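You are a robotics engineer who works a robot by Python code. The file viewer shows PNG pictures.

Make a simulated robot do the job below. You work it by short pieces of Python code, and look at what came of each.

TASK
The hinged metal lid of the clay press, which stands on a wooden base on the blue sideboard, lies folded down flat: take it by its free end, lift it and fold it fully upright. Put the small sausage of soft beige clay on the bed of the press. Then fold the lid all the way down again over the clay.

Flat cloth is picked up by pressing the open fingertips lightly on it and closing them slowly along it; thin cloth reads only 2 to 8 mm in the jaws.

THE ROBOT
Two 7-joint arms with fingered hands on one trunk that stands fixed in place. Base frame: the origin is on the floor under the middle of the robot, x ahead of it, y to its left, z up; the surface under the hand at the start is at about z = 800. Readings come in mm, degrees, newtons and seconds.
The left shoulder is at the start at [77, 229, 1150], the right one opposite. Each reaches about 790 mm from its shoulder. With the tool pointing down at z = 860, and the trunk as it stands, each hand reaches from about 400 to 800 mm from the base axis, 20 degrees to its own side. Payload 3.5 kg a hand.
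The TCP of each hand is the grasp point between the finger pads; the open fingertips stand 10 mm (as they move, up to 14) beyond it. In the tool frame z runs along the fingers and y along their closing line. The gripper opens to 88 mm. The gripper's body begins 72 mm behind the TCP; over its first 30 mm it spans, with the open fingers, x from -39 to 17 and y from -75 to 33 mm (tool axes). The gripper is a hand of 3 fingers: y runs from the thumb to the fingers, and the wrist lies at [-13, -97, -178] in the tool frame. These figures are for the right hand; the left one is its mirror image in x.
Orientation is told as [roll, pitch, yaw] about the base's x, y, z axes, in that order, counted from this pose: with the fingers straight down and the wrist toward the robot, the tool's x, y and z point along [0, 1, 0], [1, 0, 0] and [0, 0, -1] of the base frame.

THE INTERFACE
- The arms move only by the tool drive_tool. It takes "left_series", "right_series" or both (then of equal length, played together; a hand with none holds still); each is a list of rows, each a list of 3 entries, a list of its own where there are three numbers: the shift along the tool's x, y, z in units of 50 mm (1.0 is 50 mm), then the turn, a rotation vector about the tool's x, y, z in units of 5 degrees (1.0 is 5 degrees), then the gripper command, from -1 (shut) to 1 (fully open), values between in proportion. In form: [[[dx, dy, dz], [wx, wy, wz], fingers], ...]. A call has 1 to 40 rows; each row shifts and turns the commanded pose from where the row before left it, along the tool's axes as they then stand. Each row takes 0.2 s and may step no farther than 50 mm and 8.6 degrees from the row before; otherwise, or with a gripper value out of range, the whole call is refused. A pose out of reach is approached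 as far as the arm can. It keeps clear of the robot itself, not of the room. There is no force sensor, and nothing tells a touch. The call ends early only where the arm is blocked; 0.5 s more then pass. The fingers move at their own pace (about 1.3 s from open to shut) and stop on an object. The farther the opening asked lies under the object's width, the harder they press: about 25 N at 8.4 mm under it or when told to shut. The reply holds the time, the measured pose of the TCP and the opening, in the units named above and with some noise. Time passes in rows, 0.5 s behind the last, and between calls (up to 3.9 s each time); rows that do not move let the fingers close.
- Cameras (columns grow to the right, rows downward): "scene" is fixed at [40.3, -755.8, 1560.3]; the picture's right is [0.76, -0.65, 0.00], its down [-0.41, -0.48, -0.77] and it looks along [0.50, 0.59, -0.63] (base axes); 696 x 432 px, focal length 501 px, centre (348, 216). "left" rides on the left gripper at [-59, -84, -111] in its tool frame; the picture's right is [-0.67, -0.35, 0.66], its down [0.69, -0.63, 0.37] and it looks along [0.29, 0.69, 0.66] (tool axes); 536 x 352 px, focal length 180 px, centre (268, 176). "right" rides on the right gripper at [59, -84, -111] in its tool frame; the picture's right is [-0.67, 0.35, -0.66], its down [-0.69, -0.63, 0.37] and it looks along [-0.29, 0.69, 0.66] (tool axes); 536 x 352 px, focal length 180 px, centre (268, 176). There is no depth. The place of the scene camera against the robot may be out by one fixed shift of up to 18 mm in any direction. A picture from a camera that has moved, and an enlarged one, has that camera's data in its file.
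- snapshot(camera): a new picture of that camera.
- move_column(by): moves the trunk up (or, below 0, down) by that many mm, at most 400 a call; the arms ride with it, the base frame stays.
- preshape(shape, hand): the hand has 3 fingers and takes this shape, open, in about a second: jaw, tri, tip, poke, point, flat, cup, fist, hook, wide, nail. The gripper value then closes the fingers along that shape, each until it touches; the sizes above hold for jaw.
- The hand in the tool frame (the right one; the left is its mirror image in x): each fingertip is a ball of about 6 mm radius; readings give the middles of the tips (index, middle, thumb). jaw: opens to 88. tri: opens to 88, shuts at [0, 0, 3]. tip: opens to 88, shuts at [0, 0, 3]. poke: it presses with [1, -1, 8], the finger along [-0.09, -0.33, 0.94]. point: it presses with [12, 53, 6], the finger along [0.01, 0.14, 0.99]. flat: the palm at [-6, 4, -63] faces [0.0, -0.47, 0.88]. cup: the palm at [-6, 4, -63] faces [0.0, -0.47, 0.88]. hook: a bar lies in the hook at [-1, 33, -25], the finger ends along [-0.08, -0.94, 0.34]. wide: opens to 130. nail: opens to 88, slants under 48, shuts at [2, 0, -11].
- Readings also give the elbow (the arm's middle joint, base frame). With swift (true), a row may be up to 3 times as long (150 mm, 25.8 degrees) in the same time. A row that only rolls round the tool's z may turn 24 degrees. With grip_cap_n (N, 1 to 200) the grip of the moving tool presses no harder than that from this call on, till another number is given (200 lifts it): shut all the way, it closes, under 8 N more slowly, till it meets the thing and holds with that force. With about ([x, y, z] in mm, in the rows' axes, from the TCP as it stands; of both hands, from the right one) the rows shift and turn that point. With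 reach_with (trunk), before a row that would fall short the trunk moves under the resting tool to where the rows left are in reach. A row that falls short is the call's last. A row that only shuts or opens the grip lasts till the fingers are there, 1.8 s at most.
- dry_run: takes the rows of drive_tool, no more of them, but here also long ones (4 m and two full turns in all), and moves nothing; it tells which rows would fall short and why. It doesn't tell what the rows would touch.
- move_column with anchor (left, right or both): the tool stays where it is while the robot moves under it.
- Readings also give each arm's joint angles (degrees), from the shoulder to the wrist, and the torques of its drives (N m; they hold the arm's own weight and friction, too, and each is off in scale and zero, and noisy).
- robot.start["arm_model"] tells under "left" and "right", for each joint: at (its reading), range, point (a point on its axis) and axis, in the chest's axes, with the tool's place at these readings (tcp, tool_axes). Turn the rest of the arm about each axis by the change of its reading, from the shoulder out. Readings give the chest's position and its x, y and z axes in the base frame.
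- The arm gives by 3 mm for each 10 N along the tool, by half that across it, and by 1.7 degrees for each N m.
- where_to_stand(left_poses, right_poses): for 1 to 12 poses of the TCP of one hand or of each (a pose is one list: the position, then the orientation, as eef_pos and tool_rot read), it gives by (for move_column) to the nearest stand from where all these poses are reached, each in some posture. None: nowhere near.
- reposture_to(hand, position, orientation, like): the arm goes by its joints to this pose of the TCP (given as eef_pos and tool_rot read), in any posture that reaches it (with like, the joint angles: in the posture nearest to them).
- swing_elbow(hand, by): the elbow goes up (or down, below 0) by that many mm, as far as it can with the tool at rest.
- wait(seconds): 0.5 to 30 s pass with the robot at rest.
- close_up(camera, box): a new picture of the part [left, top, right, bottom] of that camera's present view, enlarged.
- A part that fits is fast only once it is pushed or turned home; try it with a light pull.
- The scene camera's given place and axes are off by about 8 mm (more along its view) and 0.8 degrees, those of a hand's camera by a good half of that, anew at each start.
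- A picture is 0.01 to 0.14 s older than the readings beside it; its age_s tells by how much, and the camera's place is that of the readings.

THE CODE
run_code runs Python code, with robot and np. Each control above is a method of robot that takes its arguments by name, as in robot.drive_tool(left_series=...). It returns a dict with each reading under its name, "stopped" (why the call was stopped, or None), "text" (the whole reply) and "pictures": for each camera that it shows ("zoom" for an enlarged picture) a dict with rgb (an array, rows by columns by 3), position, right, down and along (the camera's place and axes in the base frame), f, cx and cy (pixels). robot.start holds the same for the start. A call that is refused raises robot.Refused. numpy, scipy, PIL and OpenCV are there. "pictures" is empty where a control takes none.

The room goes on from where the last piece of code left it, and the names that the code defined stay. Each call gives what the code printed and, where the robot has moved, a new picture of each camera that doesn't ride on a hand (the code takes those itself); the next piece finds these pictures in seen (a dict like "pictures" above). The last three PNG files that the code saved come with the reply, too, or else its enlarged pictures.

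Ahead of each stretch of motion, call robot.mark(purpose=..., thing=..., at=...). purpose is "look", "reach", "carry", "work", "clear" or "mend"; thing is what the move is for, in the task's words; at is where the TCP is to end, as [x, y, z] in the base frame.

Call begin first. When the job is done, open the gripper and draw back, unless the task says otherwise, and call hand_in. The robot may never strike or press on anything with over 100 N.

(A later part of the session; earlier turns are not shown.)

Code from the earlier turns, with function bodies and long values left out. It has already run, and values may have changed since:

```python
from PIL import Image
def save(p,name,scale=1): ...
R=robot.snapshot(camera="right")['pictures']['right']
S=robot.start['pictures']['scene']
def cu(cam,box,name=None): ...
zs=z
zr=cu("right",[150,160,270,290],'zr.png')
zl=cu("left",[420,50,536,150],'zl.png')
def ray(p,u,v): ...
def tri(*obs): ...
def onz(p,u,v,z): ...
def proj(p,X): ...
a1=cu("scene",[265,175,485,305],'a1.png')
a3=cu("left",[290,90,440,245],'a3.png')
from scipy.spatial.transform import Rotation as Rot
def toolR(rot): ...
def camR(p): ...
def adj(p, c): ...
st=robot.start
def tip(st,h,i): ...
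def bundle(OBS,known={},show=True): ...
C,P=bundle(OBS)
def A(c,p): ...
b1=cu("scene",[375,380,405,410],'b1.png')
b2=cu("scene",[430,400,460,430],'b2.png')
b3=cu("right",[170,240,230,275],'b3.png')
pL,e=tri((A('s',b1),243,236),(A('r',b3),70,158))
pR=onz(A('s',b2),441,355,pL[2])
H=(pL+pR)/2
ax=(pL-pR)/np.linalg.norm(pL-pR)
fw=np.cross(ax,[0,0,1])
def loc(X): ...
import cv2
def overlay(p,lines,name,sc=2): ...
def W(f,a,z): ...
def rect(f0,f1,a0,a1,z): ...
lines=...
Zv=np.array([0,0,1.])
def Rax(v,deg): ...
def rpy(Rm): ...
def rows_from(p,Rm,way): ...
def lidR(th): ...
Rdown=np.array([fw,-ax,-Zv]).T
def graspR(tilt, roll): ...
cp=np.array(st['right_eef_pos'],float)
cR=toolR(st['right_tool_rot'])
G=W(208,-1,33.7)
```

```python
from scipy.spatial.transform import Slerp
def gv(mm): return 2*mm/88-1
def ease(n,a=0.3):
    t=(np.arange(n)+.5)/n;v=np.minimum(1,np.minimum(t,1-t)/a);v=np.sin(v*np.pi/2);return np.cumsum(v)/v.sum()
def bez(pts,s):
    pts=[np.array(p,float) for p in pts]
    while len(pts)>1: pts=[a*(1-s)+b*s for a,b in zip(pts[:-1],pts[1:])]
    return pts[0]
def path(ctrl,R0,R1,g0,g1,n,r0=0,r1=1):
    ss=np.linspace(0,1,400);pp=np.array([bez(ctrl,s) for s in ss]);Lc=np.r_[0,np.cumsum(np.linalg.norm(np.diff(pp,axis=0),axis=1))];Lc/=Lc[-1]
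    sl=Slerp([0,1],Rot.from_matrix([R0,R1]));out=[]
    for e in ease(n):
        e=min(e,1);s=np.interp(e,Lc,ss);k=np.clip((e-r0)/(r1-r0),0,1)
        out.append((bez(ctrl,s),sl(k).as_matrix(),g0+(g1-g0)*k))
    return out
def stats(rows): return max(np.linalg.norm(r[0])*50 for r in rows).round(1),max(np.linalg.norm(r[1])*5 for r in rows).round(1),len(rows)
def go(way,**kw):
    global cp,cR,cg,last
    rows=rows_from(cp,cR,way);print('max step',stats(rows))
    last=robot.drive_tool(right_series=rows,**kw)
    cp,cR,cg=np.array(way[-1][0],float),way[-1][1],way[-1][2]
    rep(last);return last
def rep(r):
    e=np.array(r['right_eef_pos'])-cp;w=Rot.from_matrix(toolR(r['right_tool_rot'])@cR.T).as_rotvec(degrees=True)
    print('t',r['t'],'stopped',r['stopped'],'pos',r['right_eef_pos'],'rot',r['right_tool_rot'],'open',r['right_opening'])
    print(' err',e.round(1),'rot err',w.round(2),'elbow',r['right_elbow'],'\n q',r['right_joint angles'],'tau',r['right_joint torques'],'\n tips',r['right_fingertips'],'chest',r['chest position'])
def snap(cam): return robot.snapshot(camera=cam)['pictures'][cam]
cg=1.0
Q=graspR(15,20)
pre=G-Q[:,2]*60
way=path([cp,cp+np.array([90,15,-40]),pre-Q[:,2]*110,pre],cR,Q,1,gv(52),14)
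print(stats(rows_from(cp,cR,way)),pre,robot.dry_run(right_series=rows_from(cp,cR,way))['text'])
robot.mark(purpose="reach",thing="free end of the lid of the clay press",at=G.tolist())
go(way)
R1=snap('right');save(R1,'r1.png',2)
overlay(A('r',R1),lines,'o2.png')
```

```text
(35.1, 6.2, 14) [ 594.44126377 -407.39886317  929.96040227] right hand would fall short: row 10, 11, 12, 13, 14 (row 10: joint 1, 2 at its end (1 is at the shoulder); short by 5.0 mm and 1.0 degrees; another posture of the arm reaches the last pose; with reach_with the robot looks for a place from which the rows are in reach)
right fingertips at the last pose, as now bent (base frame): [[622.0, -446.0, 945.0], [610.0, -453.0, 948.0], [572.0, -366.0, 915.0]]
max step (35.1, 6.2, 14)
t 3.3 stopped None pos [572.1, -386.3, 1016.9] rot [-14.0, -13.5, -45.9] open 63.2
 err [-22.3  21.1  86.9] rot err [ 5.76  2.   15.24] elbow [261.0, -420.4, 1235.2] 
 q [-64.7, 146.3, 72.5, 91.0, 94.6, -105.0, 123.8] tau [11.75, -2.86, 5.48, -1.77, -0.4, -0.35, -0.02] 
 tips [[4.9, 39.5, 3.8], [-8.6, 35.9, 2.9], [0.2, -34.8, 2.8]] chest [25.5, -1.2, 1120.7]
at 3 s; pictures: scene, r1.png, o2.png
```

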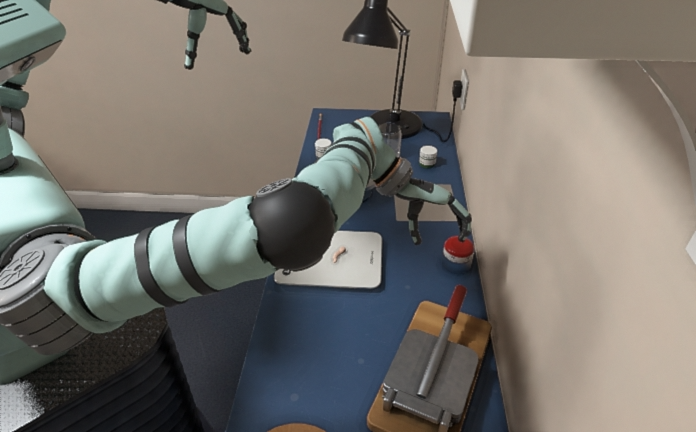

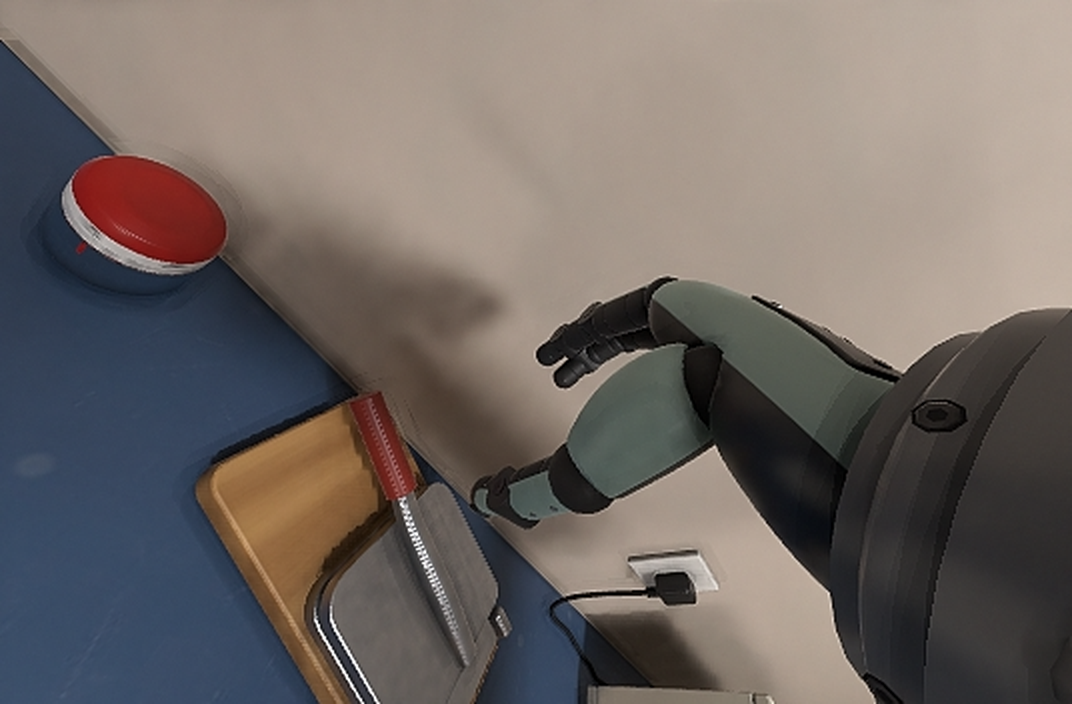

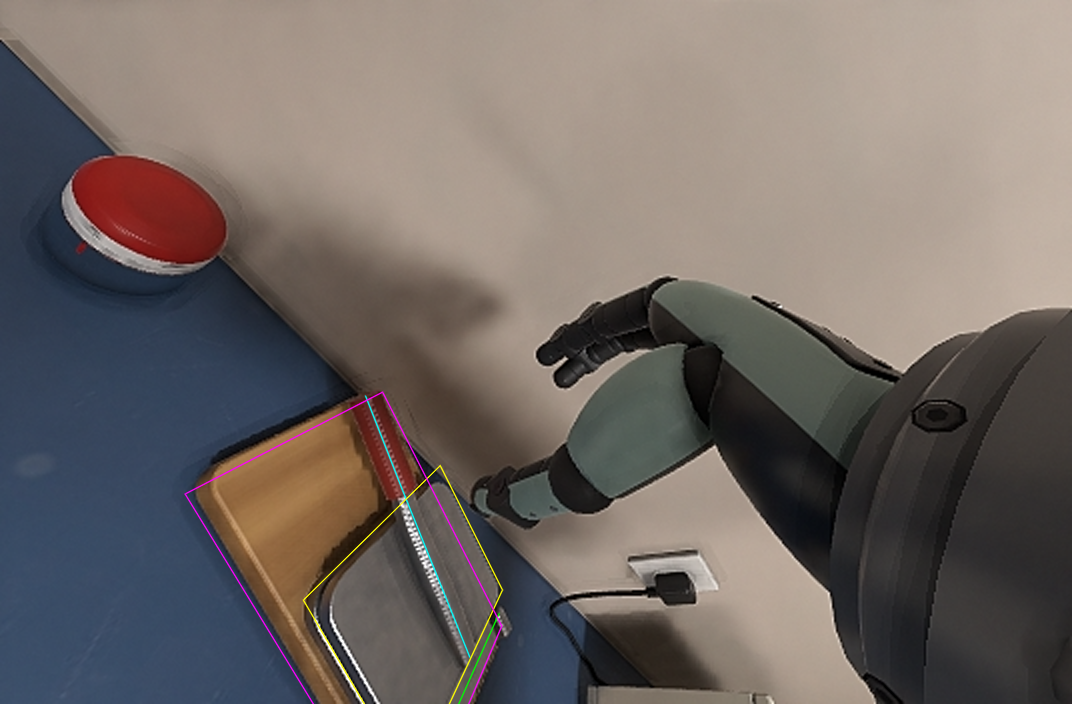

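```python
print(last['text'])
AM=robot.start['arm_model']['right']
q0=np.array(AM['at']);rng=np.array(AM['range']);JP=np.array(AM['point']);JA=np.array(AM['axis']);JA/=np.linalg.norm(JA,axis=1)[:,None]
T0=np.array(AM['tool_axes']).T;U,_,Vt=np.linalg.svd(T0);T0=U@Vt
def fk(q,r=None):
    r=r or last;Rc=np.array(r['chest axes']).T;pc=np.array(r['chest position'])
    Rm=np.eye(3);t=np.zeros(3);pts=[];axs=[]
    for i in range(7):
        pts.append(pc+Rc@(Rm@JP[i]+t));axs.append(Rc@Rm@JA[i])
        Ri=Rot.from_rotvec(JA[i]*np.radians(q[i]-q0[i])).as_matrix()
        t=t+Rm@(JP[i]-Ri@JP[i]);Rm=Rm@Ri
    return pc+Rc@(Rm@np.array(AM['tcp'])+t),Rc@Rm@T0,np.array(pts),np.array(axs)
qn=np.array(last['right_joint angles']);p_,R_,pts,_=fk(qn);print(p_,rpy(R_),pts.round(0))
def ik(p,Rm,qs,it=60):
    q=np.array(qs,float)
    for k in range(it):
        x,X,pts,axs=fk(q);e=np.r_[p-x,Rot.from_matrix(Rm@X.T).as_rotvec()*200]
        if np.linalg.norm(e)<.05:break
        J=np.array([np.r_[np.cross(a,x-o),a*200] for a,o in zip(axs,pts)]).T
        dq=J.T@np.linalg.solve(J@J.T+25*np.eye(6),e);m=np.abs(dq).max()
        if m>.3:dq*=.3/m
        q=np.clip(q+np.degrees(dq),rng[:,0],rng[:,1])
    return q,np.linalg.norm(e)
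def margin(q): return np.minimum(q-rng[:,0],rng[:,1]-q).min()
rs=np.random.default_rng(0);sols=[]
for k in range(150):
    q,e=ik(pre,Q,rs.uniform(rng[:,0],rng[:,1]))
    if e<.5: sols.append(q)
sols.sort(key=lambda q:(np.sign(q[5]),fk(q)[2][3][2]))
for q in sols: print(q.round(0),'elbow',fk(q)[2][3].round(0),'margin',margin(q).round(0))
```

```text
t: 3.3
left_eef_pos: [403.7, -38.9, 1265.2]
left_tool_rot: [0.1, 0.1, 0.1]
left_opening: 87.4
left_shape: jaw
left_fingertips: [[-5.0, 49.0, 2.2], [8.1, 50.0, 2.3], [0.1, -49.9, 0.8]]
left_joint angles: [151.5, 42.3, -83.5, 91.5, 142.6, -110.5, 117.3]
left_joint torques: [7.88, 3.47, 2.29, -3.38, -0.31, -0.18, 0.11]
left_elbow: [253.7, 250.5, 1391.8]
right_eef_pos: [572.1, -386.3, 1016.9]
right_tool_rot: [-14.0, -13.5, -45.9]
right_opening: 63.2
right_shape: jaw
right_fingertips: [[4.9, 39.5, 3.8], [-8.6, 35.9, 2.9], [0.2, -34.8, 2.8]]
right_joint angles: [-64.7, 146.3, 72.5, 91.0, 94.6, -105.0, 123.8]
right_joint torques: [11.75, -2.86, 5.48, -1.77, -0.4, -0.35, -0.02]
right_elbow: [261.0, -420.4, 1235.2]
right hand out of reach, approached as far as the arm can: row 10 (row 10: joint 1, 2 at its end (1 is at the shoulder); short by 5.0 mm and 1.0 degrees)
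right joints allow a turn about the tool's z of: [0.0, -110.0]
trunk travel left (down, up): [-200.0, 255.0]
chest position: [25.5, -1.2, 1120.7]
chest axes: [[0.9846, 0.0002, -0.1747], [0.0, 1.0, 0.0011], [0.1747, -0.001, 0.9846]]
[ 569.29607335 -385.0182751  1019.5490742 ] [-13.96629897 -13.61418234 -45.92415017] [[  63. -173. 1115.]
 [  47. -237. 1129.]
 [ 105. -296. 1163.]
 [ 263. -419. 1236.]
 [ 351. -383. 1221.]
 [ 497. -266. 1167.]
 [ 519. -304. 1134.]]
[  54.    7.   17.   83.  -17. -117.   72.] elbow [ 305. -242.  918.] margin 30.0
[  53.   10.   14.   83.  -11. -121.   76.] elbow [ 305. -256.  918.] margin 33.0
[  54.    6.   19.   83.  -19. -115.   70.] elbow [ 305. -237.  919.] margin 29.0
[  55.    5.   20.   83.  -22. -113.   68.] elbow [ 306. -230.  919.] margin 28.0
[  55.    4.   21.   83.  -23. -113.   68.] elbow [ 306. -228.  919.] margin 27.0
[  55.    4.   21.   83.  -23. -112.   67.] elbow [ 306. -227.  920.] margin 27.0
[  52.   13.   10.   83.   -5. -125.   80.] elbow [ 304. -271.  920.] margin 36.0
[  56.    2.   24.   83.  -28. -109.   65.] elbow [ 307. -216.  921.] margin 25.0
[  56.    2.   25.   83.  -28. -109.   65.] elbow [ 307. -215.  921.] margin 25.0
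[  52.   17.    6.   83.    2. -129.   86.] elbow [ 304. -287.  923.] margin 35.0
[  52.   17.    5.   83.    3. -129.   86.] elbow [ 304. -289.  923.] margin 35.0
[  52.   17.    5.   83.    3. -130.   86.] elbow [ 304. -289.  923.] margin 34.0
[  52.   18.    4.   83.    5. -130.   87.] elbow [ 304. -292.  924.] margin 34.0
[  57.   -1.   28.   83.  -33. -105.   62.] elbow [ 308. -203.  924.] margin 22.0
[  58.   -3.   31.   84.  -37. -102.   59.] elbow [ 309. -192.  927.] margin 20.0
[  58.   -3.   32.   84.  -37. -102.   59.] elbow [ 309. -190.  928.] margin 20.0
[  52.   24.   -2.   83.   17. -137.   97.] elbow [ 303. -317.  933.] margin 27.0
[ 60.  -6.  36.  84. -43. -98.  56.] elbow [ 310. -177.  933.] margin 17.0
[  52.   24.   -3.   83.   18. -138.   98.] elbow [ 303. -320.  934.] margin 26.0
[  52.   25.   -4.   83.   20. -139.   99.] elbow [ 303. -323.  935.] margin 25.0
[ 61.  -7.  38.  84. -45. -96.  54.] elbow [ 311. -171.  936.] margin 16.0
[ 62.  -8.  40.  84. -47. -94.  53.] elbow [ 312. -165.  939.] margin 15.0
[  52.   30.  -10.   83.   31. -144.  107.] elbow [ 304. -343.  946.] margin 20.0
[  52.   30.  -10.   83.   31. -144.  107.] elbow [ 304. -343.  946.] margin 20.0
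[ 65. -11.  46.  84. -54. -88.  50.] elbow [ 314. -148.  949.] margin 12.0
[ 66. -12.  48.  84. -56. -87.  49.] elbow [ 314. -143.  953.] margin 11.0
[  53.   33.  -13.   83.   37. -146.  112.] elbow [ 304. -353.  954.] margin 18.0
[  54.   35.  -16.   83.   42. -148.  117.] elbow [ 305. -362.  961.] margin 16.0
[  54.   36.  -17.   83.   44. -149.  118.] elbow [ 305. -365.  963.] margin 15.0
[ 70. -14.  55.  84. -62. -81.  46.] elbow [ 317. -128.  965.] margin 9.0
[ 71. -15.  57.  84. -65. -79.  46.] elbow [ 318. -123.  970.] margin 8.0
[ 73. -17.  62.  84. -68. -76.  44.] elbow [ 319. -115.  979.] margin 6.0
[  56.   42.  -26.   83.   57. -152.  128.] elbow [ 307. -385.  985.] margin 12.0
[ 76. -18.  66.  84. -72. -72.  43.] elbow [ 321. -107.  988.] margin 5.0
[ 78. -18.  70.  84. -75. -70.  43.] elbow [ 322. -102.  996.] margin 5.0
[  60.   48.  -36.   84.   69. -153.  137.] elbow [ 309. -404. 1013.] margin 11.0
[ 86. -20.  83.  85. -87. -60.  41.] elbow [ 327.  -85. 1026.] margin 3.0
[ 93. -20.  94.  85. -97. -53.  41.] elbow [ 332.  -77. 1052.] margin 3.0
[  73.   58.  -61.   84.   83. -143.  145.] elbow [ 317. -423. 1080.] margin 21.0
[  73.   58.  -61.   84.   83. -143.  145.] elbow [ 317. -423. 1080.] margin 21.0
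[ 107.  -17.  116.   84. -121.  -41.   48.] elbow [ 340.  -72. 1108.] margin 6.0
[ 115.  -12.  131.   84. -145.  -33.   61.] elbow [ 347.  -80. 1151.] margin 11.0
[ 116.  -11.  132.   84. -148.  -33.   62.] elbow [ 347.  -81. 1154.] margin 12.0
[ 116.  -11.  133.   84. -149.  -33.   63.] elbow [ 347.  -82. 1156.] margin 12.0
[ 120.   -8.  140.   84. -164.  -31.   73.] elbow [ 350.  -91. 1177.] margin 0.0
[ 109.   58. -121.   84.   97. -106.  145.] elbow [ 339. -380. 1211.] margin 26.0
[ 111.   57. -123.   84.   97. -105.  145.] elbow [ 339. -377. 1215.] margin 24.0
[ 112.   56. -126.   84.   98. -103.  145.] elbow [ 341. -371. 1221.] margin 21.0
[ 115.   54. -131.   84.   99.  -99.  144.] elbow [ 343. -361. 1230.] margin 16.0
[ 116.   53. -133.   84.  100.  -97.  144.] elbow [ 344. -356. 1234.] margin 14.0
[ 122.   48. -145.   84.  104.  -87.  142.] elbow [ 348. -327. 1253.] margin 2.0
[ 123.   46. -147.   84.  104.  -85.  141.] elbow [ 349. -321. 1256.] margin 0.0
[ 123.   46. -147.   84.  104.  -85.  141.] elbow [ 349. -321. 1256.] margin 0.0
[  60.   48.  -35.   84.  120.  153. -172.] elbow [ 309. -403. 1012.] margin 0.0
[  60.   48.  -35.   84.  120.  153. -172.] elbow [ 309. -403. 1012.] margin 0.0
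[  77.   60.  -69.   84.  160.  138. -140.] elbow [ 320. -423. 1100.] margin 4.0
[  80.   60.  -72.   85.  164.  136. -137.] elbow [ 321. -423. 1108.] margin 0.0
[  80.   60.  -72.   85.  164.  136. -137.] elbow [ 321. -423. 1108.] margin 0.0
[ 109.  -16.  120.   84.   34.   38. -149.] elbow [ 342.  -73. 1119.] margin 7.0
[ 101.   61. -106.   85. -164.  116. -112.] elbow [ 333. -401. 1182.] margin 0.0
[ 101.   61. -106.   85. -164.  116. -112.] elbow [ 333. -401. 1182.] margin 0.0
[ 101.   61. -106.   85. -164.  116. -112.] elbow [ 333. -401. 1182.] margin 0.0
[ 101.   61. -106.   85. -164.  116. -112.] elbow [ 333. -401. 1182.] margin 0.0
[ 101.   61. -106.   85. -164.  116. -112.] elbow [ 333. -401. 1182.] margin 0.0
[ 101.   61. -106.   85. -164.  116. -112.] elbow [ 333. -401. 1182.] margin 0.0
[ 101.   61. -106.   85. -164.  116. -112.] elbow [ 333. -401. 1182.] margin 0.0
[ 101.   61. -106.   85. -164.  116. -112.] elbow [ 333. -401. 1182.] margin 0.0
[ 101.   61. -106.   85. -164.  116. -112.] elbow [ 333. -401. 1182.] margin 0.0
[ 101.   61. -106.   85. -164.  116. -112.] elbow [ 333. -401. 1182.] margin 0.0
[ 123.   -4.  147.   84.  -15.   31. -112.] elbow [ 353. -103. 1196.] margin 0.0
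[ 123.   -4.  147.   84.  -15.   31. -112.] elbow [ 353. -103. 1196.] margin 0.0
[ 123.   -4.  147.   84.  -15.   31. -112.] elbow [ 353. -103. 1196.] margin 0.0
[ 108.   58. -118.   84. -153.  108. -104.] elbow [ 338. -385. 1206.] margin 11.0
[ 110.   57. -122.   84. -150.  106. -102.] elbow [ 339. -379. 1213.] margin 14.0
[ 111.   57. -124.   84. -148.  104. -101.] elbow [ 340. -375. 1217.] margin 16.0
[ 117.   53. -134.   84. -138.   96.  -95.] elbow [ 344. -354. 1236.] margin 13.0
[ 122.   47. -146.   84. -126.   86.  -88.] elbow [ 349. -324. 1254.] margin 1.0
[ 123.   46. -147.   84. -125.   85.  -88.] elbow [ 349. -321. 1256.] margin 0.0
[ 123.   46. -147.   84. -125.   85.  -88.] elbow [ 349. -321. 1256.] margin 0.0
[ 123.   46. -147.   84. -125.   85.  -88.] elbow [ 349. -321. 1256.] margin 0.0
[ 123.   46. -147.   84. -125.   85.  -88.] elbow [ 349. -321. 1256.] margin 0.0
at 3 s; pictures: none, as the robot has not moved
```

```python
HANDPTS=np.array([[0,0,10],[5,45,9],[-9,45,9],[0,-45,9],[20,62,-50],[-24,62,-50],[20,-57,-50],[17,33,-100],[-39,33,-100],[-39,-75,-100],[80,-84,-111],[-13,-97,-178],[-13,-40,-200]],float)
def wall(X): X=np.atleast_2d(X);return (1124.5-(X[:,0]-X[:,1]))/np.sqrt(2)
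def sim(qa,qb,show=False):
    w=1e9;zmin=1e9;dev=0;pa=fk(qa)[0];pb=fk(qb)[0];Lp=0;pp=pa
    for s in np.linspace(0,1,21):
        x,X,pts,_=fk(qa+(qb-qa)*s);hp=x+HANDPTS@X.T
        w=min(w,wall(hp).min());zmin=min(zmin,hp[:,2].min())
        k=np.clip((x-pa)@(pb-pa)/max((pb-pa)@(pb-pa),1e-6),0,1);dev=max(dev,np.linalg.norm(x-pa-k*(pb-pa)));Lp+=np.linalg.norm(x-pp);pp=x
        if show:print(round(s,2),x.round(0),rpy(X).round(0),'elbow',pts[3].round(0),'wall',wall(hp).min().round(0))
    return round(w),round(zmin),round(dev),round(Lp)
for q in sols[::3]:
    if q[5]<0: print(q.round(0),fk(q)[2][3].round(0),sim(qn,q))
sim(qn,sols[26],True)
```

```text
[  54.    7.   17.   83.  -17. -117.   72.] [ 305. -242.  918.] (-35, 851, 521, 1316)
[  55.    5.   20.   83.  -22. -113.   68.] [ 306. -230.  919.] (-36, 849, 528, 1337)
[  52.   13.   10.   83.   -5. -125.   80.] [ 304. -271.  920.] (-36, 856, 504, 1262)
[  52.   17.    6.   83.    2. -129.   86.] [ 304. -287.  923.] (-35, 859, 494, 1232)
[  52.   18.    4.   83.    5. -130.   87.] [ 304. -292.  924.] (-35, 860, 491, 1223)
[  58.   -3.   32.   84.  -37. -102.   59.] [ 309. -190.  928.] (-36, 843, 553, 1418)
[  52.   24.   -3.   83.   18. -138.   98.] [ 303. -320.  934.] (-34, 865, 474, 1171)
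[ 62.  -8.  40.  84. -47. -94.  53.] [ 312. -165.  939.] (-34, 840, 571, 1478)
[ 65. -11.  46.  84. -54. -88.  50.] [ 314. -148.  949.] (-33, 838, 585, 1525)
[  54.   35.  -16.   83.   42. -148.  117.] [ 305. -362.  961.] (-30, 873, 445, 1089)
[ 71. -15.  57.  84. -65. -79.  46.] [ 318. -123.  970.] (-29, 834, 610, 1614)
[ 76. -18.  66.  84. -72. -72.  43.] [ 321. -107.  988.] (-25, 831, 631, 1687)
[ 86. -20.  83.  85. -87. -60.  41.] [ 327.  -85. 1026.] (-14, 824, 675, 1844)
[  73.   58.  -61.   84.   83. -143.  145.] [ 317. -423. 1080.] (-19, 881, 382, 926)
[ 116.  -11.  132.   84. -148.  -33.   62.] [ 347.  -81. 1154.] (14, 785, 831, 2411)
[ 109.   58. -121.   84.   97. -106.  145.] [ 339. -380. 1211.] (-19, 820, 353, 928)
[ 115.   54. -131.   84.   99.  -99.  144.] [ 343. -361. 1230.] (-20, 794, 349, 955)
[ 123.   46. -147.   84.  104.  -85.  141.] [ 349. -321. 1256.] (-20, 743, 340, 1025)
0.0 [ 569. -385. 1020.] [-14. -14. -46.] elbow [ 263. -419. 1236.] wall 70.0
0.05 [ 563. -445. 1068.] [-14. -20. -51.] elbow [ 238. -437. 1250.] wall 36.0
0.1 [ 546. -503. 1111.] [-12. -26. -57.] elbow [ 212. -455. 1259.] wall 9.0
0.15 [ 521. -556. 1145.] [-11. -30. -63.] elbow [ 185. -472. 1261.] wall -9.0
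0.2 [ 489. -605. 1168.] [ -9. -33. -70.] elbow [ 158. -487. 1256.] wall -19.0
0.25 [ 454. -649. 1180.] [ -7. -35. -76.] elbow [ 134. -502. 1245.] wall -23.0
0.3 [ 419. -686. 1179.] [ -5. -35. -82.] elbow [ 114. -515. 1229.] wall -23.0
0.35 [ 387. -717. 1167.] [ -4. -35. -87.] elbow [  97. -526. 1207.] wall -20.0
0.4 [ 361. -741. 1146.] [ -4. -33. -91.] elbow [  85. -534. 1181.] wall -18.0
0.45 [ 342. -756. 1116.] [ -4. -31. -94.] elbow [  79. -539. 1153.] wall -18.0
0.5 [ 332. -764. 1081.] [ -6. -29. -96.] elbow [  79. -542. 1122.] wall -18.0
0.55 [ 331. -762. 1043.] [ -7. -26. -96.] elbow [  85. -541. 1091.] wall -20.0
0.6 [ 340. -753. 1005.] [ -9. -24. -95.] elbow [  97. -536. 1060.] wall -23.0
0.65 [ 357. -735.  970.] [-11. -21. -93.] elbow [ 114. -527. 1031.] wall -26.0
0.7 [ 383. -708.  939.] [-12. -19. -91.] elbow [ 135. -514. 1005.] wall -29.0
0.75 [ 415. -674.  914.] [-14. -17. -87.] elbow [ 161. -496.  983.] wall -31.0
0.8 [ 451. -633.  898.] [-15. -16. -83.] elbow [ 189. -475.  966.] wall -29.0
0.85 [ 490. -585.  891.] [-16. -15. -78.] elbow [ 219. -450.  955.] wall -23.0
0.9 [ 528. -531.  894.] [-16. -16. -72.] elbow [ 249. -421.  949.] wall -12.0
0.95 [ 564. -471.  907.] [-16. -17. -67.] elbow [ 278. -388.  948.] wall 7.0
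1.0 [ 594. -407.  930.] [-16. -19. -61.] elbow [ 304. -353.  954.] wall 35.0
at 3 s; pictures: none, as the robot has not moved
```

```python
print('socket',tri((A('r',R),290,325),(A('r',R1),338,295)))
for z in (797,850,900,950,1000): print(z,onz(A('r',R1),294,343,z),onz(A('r',R1),386,347,z),onz(A('r',R1),291,340,797))
print('board',onz(A('r',R),120,291,810),onz(A('r',R),154,325,810),onz(A('r',R),30,351,810),onz(A('r',R),134,299,815))
cp=np.array(last['right_eef_pos'],float);cR=toolR(last['right_tool_rot']);cg=gv(63.2)
def dry(way):
    t=robot.dry_run(right_series=rows_from(cp,cR,way))['text'];return t.split('\nright fingertips')[0]
clayP=np.array([547,-152,825.])
def job(Q,top=100):
    Gt=H+lidR(top)@(G-H)
    return [(G-Q[:,2]*60,Q,0),(G,Q,0)]+[(H+lidR(t)@(G-H),lidR(t)@Q,-1) for t in np.linspace(0,top,13)[1:]]+[(Gt+[0,40,90],lidR(top)@Q,0),(clayP+[0,0,100],Rdown,0),(clayP,Rdown,0)]
for tilt,roll in [(15,20),(0,0),(-10,0),(-20,0),(-10,-10)]:
    print(tilt,roll,dry(job(graspR(tilt,roll))))
```

```text
socket (array([ 364.2, -732.1,  971.3]), [1.0, 1.0])
797 [ 227.4 -792.4  797. ] [-1105.5 -2980.    797. ] [ 242.3 -779.3  797. ]
850 [ 287.7 -693.6  850. ] [ -802.1 -2482.1   850. ] [ 242.3 -779.3  797. ]
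900 [ 344.6 -600.3  900. ] [ -515.8 -2012.4   900. ] [ 242.3 -779.3  797. ]
950 [ 401.5 -507.1  950. ] [ -229.5 -1542.6   950. ] [ 242.3 -779.3  797. ]
1000 [ 458.3 -413.8 1000. ] [   56.7 -1072.9  1000. ] [ 242.3 -779.3  797. ]
board [ 277.  -421.6  810. ] [ 258.1 -519.4  810. ] [ 171.7 -378.8  810. ] [ 276.9 -452.5  815. ]
15 20 right hand would fall short: row 1, 2, 3, 4, 9, 15, 16, 17 (row 1: joint 1, 2 at its end (1 is at the shoulder); short by 91.0 mm and 16.0 degrees; another posture of the arm reaches the last pose; with reach_with the robot looks for a place from which the rows are in reach)
0 0 right hand would fall short: row 1, 2, 16, 17 (row 1: joint 1, 2 at its end (1 is at the shoulder); short by 72.0 mm and 20.0 degrees; another posture of the arm reaches the last pose; with reach_with the robot looks for a place from which the rows are in reach)
-10 0 right hand would fall short: row 2, 16, 17 (row 2: joint 1, 2 at its end (1 is at the shoulder); short by 28.0 mm and 0.0 degrees; another posture of the arm reaches the last pose; with reach_with the robot looks for a place from which the rows are in reach)
-20 0 right hand would fall short: row 2, 6, 7, 8, 9, 10, 11, 12, 13, 14, 16, 17 (row 2: joint 1, 2 at its end (1 is at the shoulder); short by 3.0 mm and 0.0 degrees; another posture of the arm reaches the last pose; with reach_with the robot looks for a place from which the rows are in reach)
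-10 -10 right hand would fall short: row 2, 16, 17 (row 2: joint 1, 2 at its end (1 is at the shoulder); short by 27.0 mm and 0.0 degrees; another posture of the arm reaches the last pose; with reach_with the robot looks for a place from which the rows are in reach)
at 3 s; pictures: scene
```

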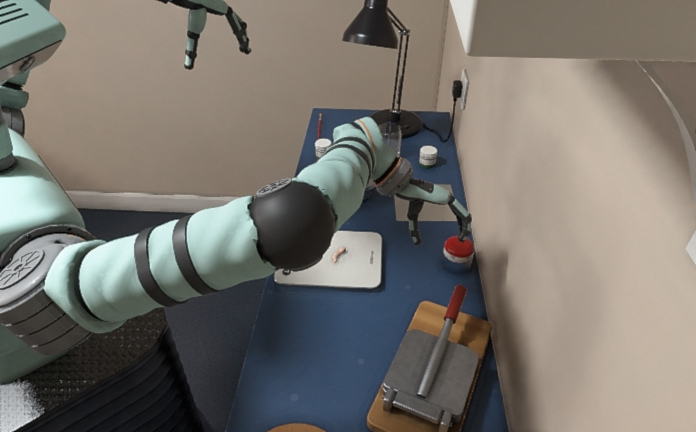

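```python
import time,itertools,re
def short(t):
    m=re.search(r'fall short: row ([\d, ]+)',t);return 'OK' if 'every row' in t else (m.group(1) if m else t)
t0=time.time()
Qj=graspR(15,20);pre=G-Qj[:,2]*60
res=[]
for V in [(480,-430,1020),(430,-450,1020),(400,-480,1020),(400,-480,1100),(380,-430,1000),(350,-450,1000),(350,-450,1100),(330,-500,1000),(400,-520,960),(430,-400,950),(380,-380,950),(360,-420,1210)]:
    way=[(np.array(V,float),cR,0),(pre,Qj,0),(G,Qj,0),(clayP+[0,0,100],Rdown,0),(clayP,Rdown,0)]
    print(V,short(dry(way)),round(time.time()-t0,1))
```

```text
(480, -430, 1020) 2, 3, 4, 5  0.1
(430, -450, 1020) 2, 3, 4, 5  0.2
(400, -480, 1020) 2, 3, 4, 5  0.3
(400, -480, 1100) 2, 3, 4, 5  0.4
(380, -430, 1000) 2, 3, 4, 5  0.6
(350, -450, 1000) 2, 3, 4, 5  0.7
(350, -450, 1100) 2, 3, 4, 5  0.8
(330, -500, 1000) 2, 3, 4, 5  0.9
(400, -520, 960) 2, 3, 4, 5  1.1
(430, -400, 950) 2, 3, 4, 5  1.2
(380, -380, 950) 2, 3, 4, 5  1.3
(360, -420, 1210) 2, 3, 4, 5  1.5
at 3 s; pictures: scene
```

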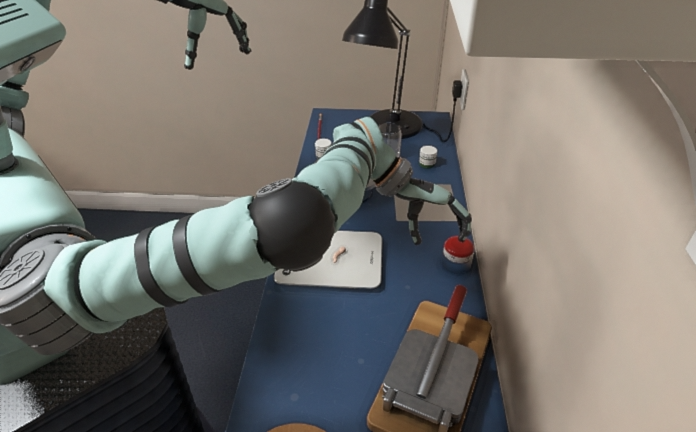

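```python
rs=np.random.default_rng(1);found=[];t0=time.time();n=0
while time.time()-t0<50:
    V=rs.uniform([250,-600,930],[560,-300,1250]);VR=Rot.from_rotvec(rs.normal(0,22,3),degrees=True).as_matrix()@cR
    if wall(V+HANDPTS@VR.T).min()<40: continue
    n+=1
    s=short(dry([(V,VR,0),(pre,Qj,0),(G,Qj,0)]))
    if s=='OK':
        found.append((np.linalg.norm(V-cp)+np.linalg.norm(V-pre),V,VR))
found.sort(key=lambda a:a[0]);print(n,len(found))
for c,V,VR in found[:25]:print(round(c),V.round(0),rpy(VR).round(0),'wrist',(V+VR@[-13,-97,-178]).round(0))
```

```text
497 1
603 [ 336. -560.  945.] [ -2. -42. -40.] wrist [ 185. -442. 1013.]
at 3 s; pictures: scene
```

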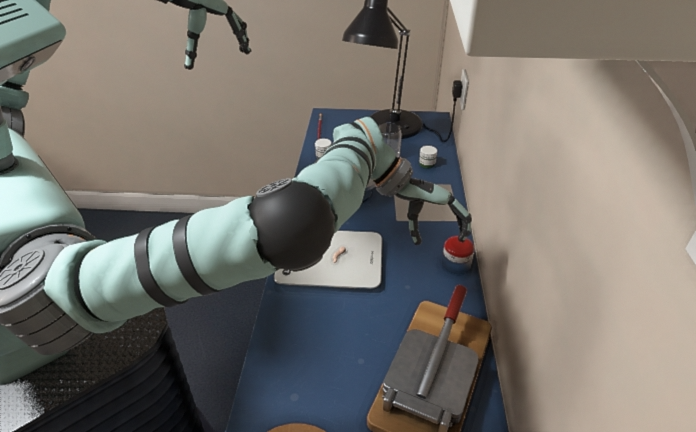

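```python
def follow(q,way,p,Rm,sub=5):
    out=[]
    for x,X,g in way:
        sl=Slerp([0,1],Rot.from_matrix([Rm,X]));n=max(sub,int(np.linalg.norm(x-p)/8))
        for s in np.linspace(0,1,n+1)[1:]:
            q,e=ik(p+(x-p)*s,sl(s).as_matrix(),q)
        p,Rm=x,X;out.append((q.copy(),e))
    return out
p0=np.array(st['right_eef_pos'],float);R0=toolR(st['right_tool_rot'])
w0=path([p0,p0+np.array([90,15,-40]),pre-Qj[:,2]*110,pre],R0,Qj,1,gv(52),14)
for q,e in follow(q0,w0[:10],p0,R0):print(q.round(0),round(e,1))
print('straight');print(follow(q0,[(G-Qj[:,2]*80,Qj,0)],p0,R0))
def job2(Q,d,top=100):
    D=np.array([0,0,d]);Gt=H+lidR(top)@(G-H)
    return [(G-Q[:,2]*40+D,Q,0),(G+D,Q,0)]+[(H+lidR(t)@(G-H)+D,lidR(t)@Q,-1) for t in np.linspace(0,top,13)[1:]]+[(clayP+[0,0,100],Rdown,0),(clayP,Rdown,0)]
for d in (60,90,120,150):
    print(d,[(tilt,roll,short(dry(job2(graspR(tilt,roll),d)))) for tilt,roll in [(15,20),(10,0),(0,15),(0,0),(-10,15),(-10,0)]])
```

```text
[ 53. 146. -30. 112. 155. -70.  26.] 0.0
[ 48. 146. -26. 112. 150. -66.  30.] 0.0
[ 39. 147. -21. 113. 144. -60.  37.] 0.0
[ 29. 147. -13. 114. 133. -56.  50.] 0.0
[ 17. 147.  -5. 113. 123. -56.  65.] 0.0
[  4. 147.   5. 111. 114. -59.  80.] 0.0
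[-10. 147.  17. 107. 108. -66.  94.] 0.0
[-25. 147.  30. 102. 104. -75. 106.] 0.0
[-42. 147.  47.  96. 100. -87. 116.] 0.2
[ -65.  147.   71.   89.   95. -104.  124.] 7.5
straight
[(array([ -66.        ,  147.        ,   61.44318973,   76.27811471,
         99.17336834, -106.31035869,  139.91232539]), 127.69194104828993)]
60 [(15, 20, '1, 2, 3, 15, 16 '), (10, 0, '1, 2, 3, 15, 16 '), (0, 15, '1, 2, 15, 16 '), (0, 0, '1, 2, 15, 16 '), (-10, 15, '2, 7, 8, 9, 10, 11, 12, 15, 16 '), (-10, 0, '15, 16 ')]
90 [(15, 20, '1, 2, 3, 15, 16 '), (10, 0, '1, 2, 15, 16 '), (0, 15, '2, 15, 16 '), (0, 0, '2, 15, 16 '), (-10, 15, '15, 16 '), (-10, 0, '15, 16 ')]
120 [(15, 20, '1, 2, 3, 15, 16 '), (10, 0, '1, 2, 15, 16 '), (0, 15, '2, 15, 16 '), (0, 0, '15, 16 '), (-10, 15, '15, 16 '), (-10, 0, '15, 16 ')]
150 [(15, 20, '1, 2, 3, 15, 16 '), (10, 0, '1, 2, 15, 16 '), (0, 15, '15, 16 '), (0, 0, '15, 16 '), (-10, 15, '15, 16 '), (-10, 0, '15, 16 ')]
at 3 s; pictures: scene
```

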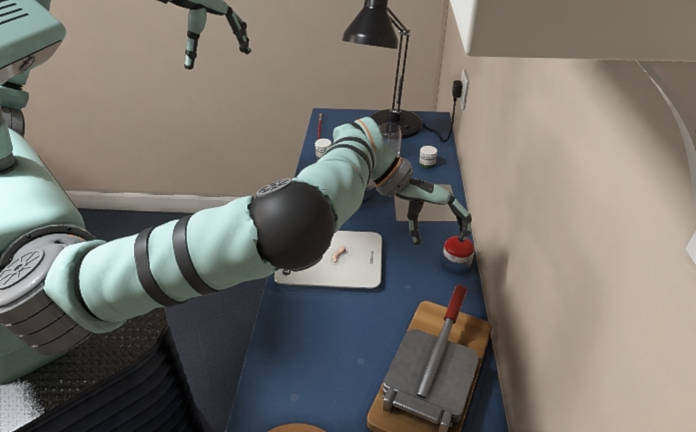

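```python
WR=np.array([-13,-97,-178.])
def cost(V,VR): 
    return np.linalg.norm(V-cp)+np.linalg.norm(V-pre)+120*(Rot.from_matrix(VR@cR.T).magnitude()+Rot.from_matrix(VR@Qj.T).magnitude())
def safe(V,VR):
    hp=V+HANDPTS@VR.T;return wall(hp).min()>45 and hp[:,2].min()>915
rs=np.random.default_rng(2);found2=[];t0=time.time();n=0
while time.time()-t0<100:
    wv=rs.uniform([150,-500,960],[360,-280,1160]);VR=Rot.from_rotvec(rs.normal(0,22,3)-ax*25,degrees=True).as_matrix()@cR
    V=wv-VR@WR
    if not safe(V,VR): continue
    n+=1
    if short(dry([(V,VR,0),(pre,Qj,0),(G,Qj,0)]))=='OK': found2.append((cost(V,VR),V,VR))
found2.sort(key=lambda a:a[0]);print(n,len(found2))
for c,V,VR in found2[:30]:print(round(c),V.round(0),rpy(VR).round(0),'wrist',(V+VR@WR).round(0))
```

```text
964 64
583 [ 378. -480.  989.] [ 14. -31. -68.] wrist [ 265. -342. 1085.]
588 [ 464. -500. 1019.] [ 47. -21. -77.] wrist [ 300. -404. 1089.]
602 [ 457. -469. 1033.] [ 54. -26. -72.] wrist [ 272. -397. 1075.]
642 [ 439. -479.  977.] [ 50. -38. -47.] wrist [ 238. -473. 1001.]
643 [ 451. -538.  993.] [ -9. -56. -15.] wrist [ 260. -471. 1011.]
648 [ 467. -480. 1015.] [ 45. -65. -45.] wrist [ 267. -470.  978.]
667 [ 412. -437.  953.] [ 46. -37. -39.] wrist [ 212. -453.  986.]
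677 [ 433. -554. 1002.] [ 42. -33. -85.] wrist [ 293. -417. 1054.]
692 [ 374. -558.  951.] [-19. -36. -21.] wrist [ 223. -451. 1033.]
699 [ 384. -515. 1002.] [ 39. -36. -67.] wrist [ 212. -419. 1051.]
712 [ 377. -441.  983.] [ 46. -39. -50.] wrist [ 177. -418. 1011.]
719 [ 394. -405.  955.] [ 50. -38. -35.] wrist [ 195. -443.  977.]
721 [ 364. -467.  966.] [ 46. -23. -60.] wrist [ 178. -419. 1033.]
725 [ 390. -542.  962.] [ 41. -32. -63.] wrist [ 210. -467. 1018.]
728 [ 361. -560.  949.] [ 21. -29. -85.] wrist [ 270. -405. 1044.]
729 [ 363. -508. 1017.] [-12. -65. -36.] wrist [ 214. -370. 1005.]
746 [ 410. -574.  995.] [-45. -57.  -1.] wrist [ 245. -455.  987.]
770 [ 350. -557.  946.] [-26. -24.  -5.] wrist [ 200. -476. 1057.]
781 [ 336. -568. 1006.] [ 13. -44. -52.] wrist [ 179. -452. 1061.]
781 [ 385. -542. 1035.] [ 41. -58. -68.] wrist [ 207. -444. 1018.]
782 [ 309. -544.  951.] [-37. -38. -23.] wrist [ 191. -390. 1010.]
787 [ 390. -567.  970.] [ 50. -18. -86.] wrist [ 237. -453. 1040.]
795 [ 311. -515.  945.] [ 29. -10. -52.] wrist [ 159. -481. 1076.]
796 [ 327. -423.  943.] [ 29. -23. -19.] wrist [ 156. -467. 1043.]
798 [ 323. -577. 1000.] [ 22. -31. -66.] wrist [ 184. -457. 1087.]
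798 [ 390. -593. 1023.] [ 40. -43. -74.] wrist [ 225. -477. 1051.]
811 [ 369. -477. 1046.] [ 66. -36. -71.] wrist [ 173. -424. 1037.]
813 [ 312. -586.  976.] [  5. -33. -39.] wrist [ 155. -497. 1069.]
816 [ 417. -565. 1070.] [ 62. -37. -84.] wrist [ 242. -462. 1069.]
823 [ 291. -588.  984.] [  6. -35. -56.] wrist [ 165. -454. 1071.]
at 3 s; pictures: scene
```

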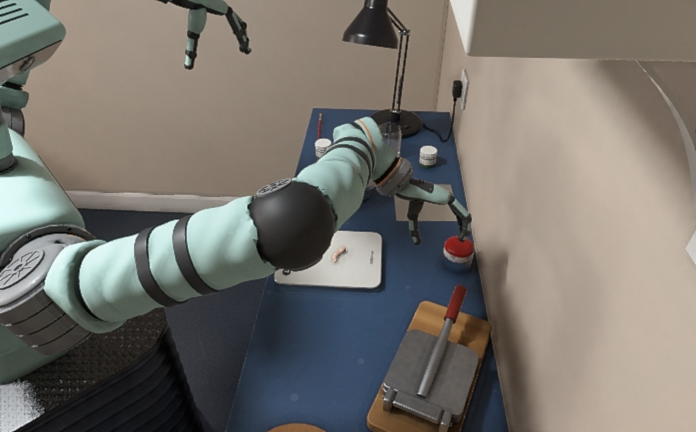

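```python
def nrows(p,Rm,x,X,L=None):
    L=L or np.linalg.norm(x-p);a=np.degrees(Rot.from_matrix(X@Rm.T).magnitude())
    return int(np.ceil(max(L/42,a/8.0)*1.3))+1
def legs(V,VR):
    l1=path([cp,V],cR,VR,cg,gv(52),nrows(cp,cR,V,VR))
    l2=path([V,pre-Qj[:,2]*70,pre],VR,Qj,gv(52),gv(52),nrows(V,VR,pre,Qj,np.linalg.norm(V-pre)*1.15))
    return l1,l2
def test(V,VR):
    l1,l2=legs(V,VR)
    if not all(safe(x,X) for x,X,g in l1+l2[:-4]): return False
    return short(dry(l1+l2+[(G,Qj,0)]))=='OK'
def pert(V,VR,sp,sr): return V+rs.normal(0,sp,3),Rot.from_rotvec(rs.normal(0,sr,3),degrees=True).as_matrix()@VR
pool=[(c,V,VR) for c,V,VR in found2[:12] if test(V,VR)];print([round(c) for c,_,_ in pool])
t0=time.time()
while time.time()-t0<70:
    pool.sort(key=lambda a:a[0]);c,V,VR=pool[rs.integers(min(len(pool),6))]
    V2,R2=pert(V,VR,20,7);c2=cost(V2,R2)
    if c2<c+5 and test(V2,R2): pool.append((c2,V2,R2))
pool.sort(key=lambda a:a[0]);print(len(pool))
for c,V,VR in pool[:40:3]:
    print(round(c),V.round(0),rpy(VR).round(0),'wrist',(V+VR@WR).round(0),'robust',sum(test(*pert(V,VR,4,1)) for k in range(8)))
```

```text
[583, 588, 602, 642, 643, 648, 667, 677, 692, 699, 712, 719]
68
376 [ 493. -456.  998.] [  8. -17. -37.] wrist [ 354. -400. 1135.] robust 3
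385 [ 511. -459. 1001.] [  8. -25. -30.] wrist [ 351. -413. 1117.] robust 4
387 [ 503. -438. 1008.] [ 21. -21. -42.] wrist [ 342. -396. 1124.] robust 6
388 [ 514. -448.  993.] [ 19. -21. -33.] wrist [ 351. -426. 1112.] robust 6
389 [ 480. -415.  988.] [ 15. -17. -38.] wrist [ 332. -375. 1122.] robust 4
389 [ 505. -458.  999.] [ 17. -24. -41.] wrist [ 344. -404. 1111.] robust 3
393 [ 491. -462. 1037.] [  6. -19. -39.] wrist [ 356. -392. 1171.] robust 1
405 [ 502. -433. 1045.] [ 15. -21. -35.] wrist [ 346. -393. 1169.] robust 6
410 [ 475. -459. 1006.] [ 10. -18. -39.] wrist [ 334. -401. 1140.] robust 8
418 [ 452. -441. 1017.] [  7. -17. -43.] wrist [ 323. -368. 1157.] robust 8
419 [ 486. -466.  978.] [  8. -28. -32.] wrist [ 324. -409. 1086.] robust 8
428 [ 498. -465. 1027.] [ 24.  -8. -52.] wrist [ 359. -424. 1169.] robust 7
445 [ 505. -457. 1021.] [ 34.  -6. -55.] wrist [ 352. -430. 1152.] robust 8
477 [ 404. -477.  983.] [ -2. -24. -53.] wrist [ 300. -352. 1105.] robust 7
at 3 s; pictures: scene
```

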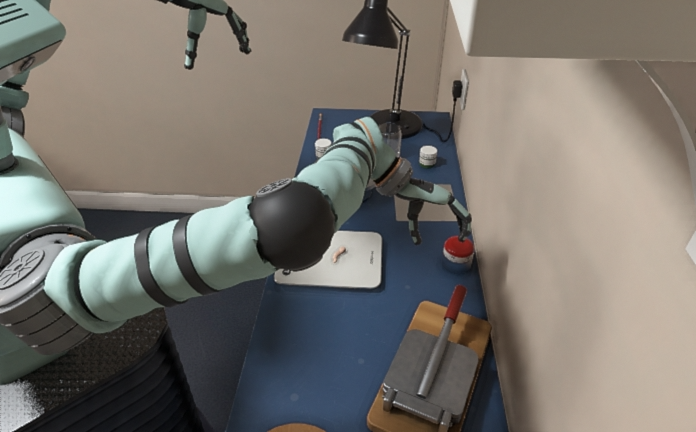

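```python
c,V,VR=pool[24];print(V,rpy(VR))
l1,l2=legs(V,VR);rest=job(Qj)[1:]
rest=[rest[0]]+rest[2:13:2]+rest[13:]
t=dry(l1+l2+rest);print(len(l1),len(l2),t)
def run(way,extra=[],**kw):
    t=dry(way+extra)
    if short(t)!='OK': print('NOT RUN:',t);return None
    return go(way,**kw)
if short(t)=='OK':
    robot.mark(purpose="mend",thing="free end of the lid of the clay press",at=V.tolist())
    run(l1)
    print('next:',dry(l2+rest))
```

```text
[ 475.02113712 -459.13747197 1006.27083261] [  9.80601943 -18.42705171 -38.87450131]
6 8 right hand would fall short: row 22, 23, 24 (row 22: joint 4 at its end (1 is at the shoulder); short by 71.0 mm and 0.0 degrees; another posture of the arm reaches the last pose; with reach_with the robot looks for a place from which the rows are in reach)
at 3 s; pictures: scene
```

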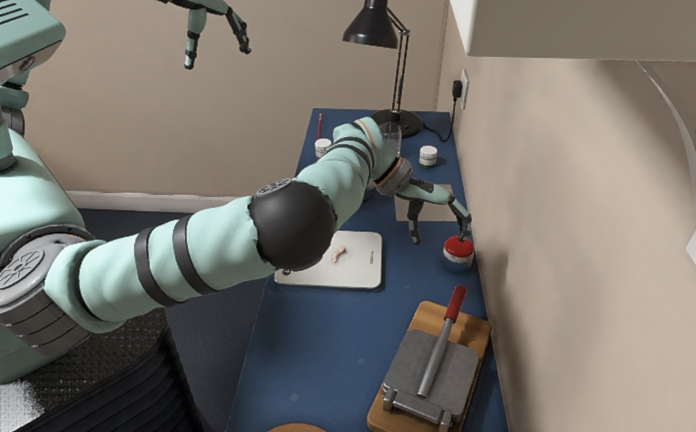

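```python
qg=np.array([54,36,-17,83,44,-149,118.])
for tilt,roll in [(15,20),(15,0),(0,0),(30,0),(30,10),(15,-10),(0,10),(40,10)]:
    Q=graspR(tilt,roll);q,e=ik(G,Q,qg)
    arc=[(H+lidR(t)@(G-H),lidR(t)@Q,-1) for t in (30,60,90,100,110)]
    out=follow(q,arc,G,Q)
    print(tilt,roll,'grasp',q.round(0),'wall',wall(G+(HANDPTS)@Q.T).min().round(0))
    for (x,X,_),(q,e) in list(zip(arc,out))[2:]: print('    ',x.round(0),'wrist',(x+X@WR).round(0),q.round(0),'elbow',fk(q)[2][3].round(0),round(e,1))
```

```text
15 20 grasp [  50.   41.  -24.   81.   42. -137.  118.] wall 21.0
     [ 369. -530. 1050.] wrist [ 185. -446. 1072.] [-12.  30.  50. 142.  41. -71. 121.] elbow [ -26. -410.  881.] 0.0
     [ 336. -545. 1041.] wrist [ 151. -461. 1040.] [-17.  21.  54. 141.  41. -53. 116.] elbow [ -61. -368.  870.] 0.0
     [ 306. -559. 1026.] wrist [ 123. -474. 1001.] [-22.  14.  54. 137.  43. -34. 109.] elbow [ -89. -332.  868.] 0.0
15 0 grasp [  55.   36.   -9.   70.   53. -142.  113.] wall 3.0
     [ 369. -530. 1050.] wrist [ 169. -513. 1083.] [  17.   20.   74.  132.   87. -105.   91.] elbow [ 118. -364.  843.] 0.0
     [ 336. -545. 1041.] wrist [ 134. -529. 1043.] [ 16.  14.  83. 129.  95. -98.  82.] elbow [ 109. -337.  831.] 0.0
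     [ 306. -559. 1026.] wrist [ 105. -542.  997.] [ 16.   9.  90. 124. 104. -94.  74.] elbow [ 104. -313.  824.] 0.0
0 0 grasp [  46.   40.   -7.   83.   54. -132.  116.] wall 8.0
     [ 369. -530. 1050.] wrist [ 167. -514. 1037.] [  2.  17.  66. 129.  84. -68.  83.] elbow [  38. -354.  836.] 0.0
     [ 336. -545. 1041.] wrist [ 139. -527.  997.] [  1.  11.  71. 126.  96. -62.  71.] elbow [  28. -324.  827.] 0.0
     [ 306. -559. 1026.] wrist [ 117. -536.  953.] [  2.   6.  75. 120. 111. -60.  59.] elbow [  29. -297.  820.] 0.0
30 0 grasp [  63.   33.  -16.   53.   51. -146.  109.] wall -0.0
     [ 369. -530. 1050.] wrist [ 182. -507. 1128.] [  99.   28.  109.  132.   46. -164.   38.] elbow [ 381. -299. 1142.] 0.0
     [ 336. -545. 1041.] wrist [ 140. -526. 1089.] [ 111.   46.  121.  129.   35. -164.   19.] elbow [ 343. -368. 1219.] 0.0
     [ 306. -559. 1026.] wrist [ 104. -542. 1044.] [ 117.   64.  128.  124.   25. -164.    7.] elbow [ 281. -436. 1245.] 0.0
30 10 grasp [  59.   35.  -21.   63.   48. -145.  110.] wall 7.0
     [ 369. -530. 1050.] wrist [ 186. -473. 1118.] [  15.   25.   65.  139.   73. -114.   99.] elbow [ 113. -386.  854.] 0.0
     [ 336. -545. 1041.] wrist [ 145. -492. 1083.] [  14.   17.   76.  138.   79. -103.   90.] elbow [  97. -353.  836.] 0.0
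     [ 306. -559. 1026.] wrist [ 109. -507. 1040.] [ 13.  10.  85. 134.  87. -95.  81.] elbow [  87. -320.  824.] 0.0
15 -10 grasp [  59.   34.   -3.   62.   57. -145.  111.] wall -3.0
     [ 369. -530. 1050.] wrist [ 170. -548. 1087.] [  32.   22.   84.  124.  105. -133.   96.] elbow [ 192. -364.  868.] 0.0
     [ 336. -545. 1041.] wrist [ 134. -564. 1045.] [  31.   19.   94.  121.  113. -130.   90.] elbow [ 185. -352.  858.] 0.0
     [ 306. -559. 1026.] wrist [ 105. -577.  996.] [  31.   17.  102.  116.  120. -127.   85.] elbow [ 180. -340.  851.] 0.0
0 10 grasp [  45.   42.  -14.   87.   47. -129.  120.] wall 17.0
     [ 369. -530. 1050.] wrist [ 172. -479. 1037.] [-12.  23.  53. 135.  54. -48. 105.] elbow [ -34. -379.  864.] 0.0
     [ 336. -545. 1041.] wrist [ 144. -492. 1000.] [-19.  18.  53. 132.  61. -30.  95.] elbow [ -68. -353.  866.] 0.0
     [ 306. -559. 1026.] wrist [ 122. -502.  959.] [-31.  22.  45. 127.  73.  -1.  79.] elbow [-123. -363.  907.] 0.0
40 10 grasp [  64.   33.  -27.   51.   47. -145.  106.] wall 5.0
     [ 369. -530. 1050.] wrist [ 199. -468. 1142.] [  26.   26.   66.  138.   78. -137.  101.] elbow [ 171. -383.  869.] 0.0
     [ 336. -545. 1041.] wrist [ 153. -488. 1109.] [  25.   20.   79.  139.   83. -127.   92.] elbow [ 157. -360.  852.] 0.0
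     [ 306. -559. 1026.] wrist [ 114. -505. 1068.] [  24.   15.   90.  136.   90. -119.   84.] elbow [ 148. -335.  839.] 0.0
at 3 s; pictures: none, as the robot has not moved
```

```python
Qj=graspR(10,12);pre=G-Qj[:,2]*55
def rest_of(Q,top=100):
    Gt=H+lidR(top)@(G-H);Qt=lidR(top)@Q;up=lidR(top)@fw
    return [(G,Q,0)]+[(H+lidR(t)@(G-H),lidR(t)@Q,-1) for t in np.linspace(0,top,8)[1:]]+[(Gt+up*75,Qt,0),(Gt+up*75+fw*100+ax*30,lidR(top-25)@Q,0),(clayP+[0,0,100],Rdown,0),(clayP,Rdown,0),(clayP+[0,0,80],Rdown,0),(W(77,0,70),Rdown,0),(W(77,0,0),Rdown,0)]
l1,l2=legs(V,VR)
ts=[dry(l1+l2+rest_of(Qj,top)) for top in (90,100,110)];print(ts)
if all(short(t)=='OK' for t in ts):
    robot.mark(purpose="mend",thing="free end of the lid of the clay press",at=V.tolist())
    run(l1)
    print('next:',dry(l2+rest_of(Qj)))
```

```text
["right hand would fall short: row 24 (row 24: the arm would meet the robot's body; short by 6.0 mm and 1.0 degrees; another posture of the arm reaches the last pose; with reach_with the robot looks for a place from which the rows are in reach)", 'right hand would fall short: row 24, 25, 26, 27 (row 24: joint 4, 6, 7 at its end (1 is at the shoulder); short by 268.0 mm and 44.0 degrees; another posture of the arm reaches the last pose; with reach_with the robot looks for a place from which the rows are in reach)', 'right hand would fall short: row 24, 25, 26, 27 (row 24: joint 4, 7 at its end (1 is at the shoulder); short by 425.0 mm and 74.0 degrees; another posture of the arm reaches the last pose; with reach_with the robot looks for a place from which the rows are in reach)']
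at 3 s; pictures: scene
```

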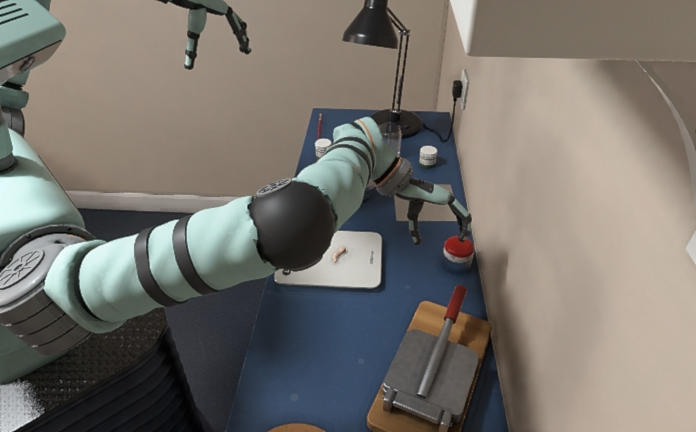

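```python
def rest_of(Q,top=100,f=150,a=30,dth=0,h=70):
    Gt=H+lidR(top)@(G-H);Qt=lidR(top)@Q;up=lidR(top)@fw
    back=[(Gt+up*h+fw*f+ax*a,lidR(top-dth)@Q,0),(Gt+up*h,Qt,0),(Gt,Qt,0),(H+lidR(60)@(G-H),lidR(60)@Q,0),(H+lidR(30)@(G-H),lidR(30)@Q,0),(G,Q,0)]
    return [(G,Q,0)]+[(H+lidR(t)@(G-H),lidR(t)@Q,-1) for t in np.linspace(0,top,8)[1:]]+[(Gt+up*h,Qt,0),(Gt+up*h+fw*f+ax*a,lidR(top-dth)@Q,0),(clayP+[0,0,100],Rdown,0),(clayP,Rdown,0),(W(77,0,70),Rdown,0),(W(77,0,0),Rdown,0),(W(120,0,120),Rdown,0)]+back
for tilt,roll in [(10,12),(0,12),(0,0),(-10,10),(-10,0),(0,20),(-10,20)]:
    Qj=graspR(tilt,roll);pre=G-Qj[:,2]*55;l1,l2=legs(V,VR)
    print(tilt,roll,len(l1+l2),[(f,a,dth,short(dry(l1+l2+rest_of(Qj,100,f,a,dth)))) for f,a,dth in [(150,0,0),(150,40,15),(100,0,25),(200,40,30)]])
```

```text
10 12 13 [(150, 0, 0, '24 '), (150, 40, 15, '24, 25 '), (100, 0, 25, 'OK'), (200, 40, 30, 'OK')]
0 12 13 [(150, 0, 0, '24 '), (150, 40, 15, '24 '), (100, 0, 25, 'OK'), (200, 40, 30, '24 ')]
0 0 13 [(150, 0, 0, '24, 25, 26 '), (150, 40, 15, '24, 25, 26 '), (100, 0, 25, '24, 25, 26 '), (200, 40, 30, '24, 25, 26 ')]
-10 10 12 [(150, 0, 0, '13, 16, 17, 18, 19, 20, 21, 22, 23 '), (150, 40, 15, '13, 16, 17, 18, 19, 20, 21, 22, 23 '), (100, 0, 25, '13, 16, 17, 18, 19, 20, 21, 22, 23, 24, 25 '), (200, 40, 30, '13, 16, 17, 18, 19, 20, 21, 22, 23 ')]
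-10 0 13 [(150, 0, 0, '14, 24 '), (150, 40, 15, '14, 24 '), (100, 0, 25, '14, 24, 25, 26 '), (200, 40, 30, '14, 24, 25, 26 ')]
0 20 13 [(150, 0, 0, '24 '), (150, 40, 15, '23, 24, 25, 26, 30 '), (100, 0, 25, '24 '), (200, 40, 30, '24, 30 ')]
-10 20 12 [(150, 0, 0, '23 '), (150, 40, 15, '22, 23, 24, 25, 26, 27, 28, 31, 32, 33 '), (100, 0, 25, '23 '), (200, 40, 30, '23 ')]
at 3 s; pictures: scene
```

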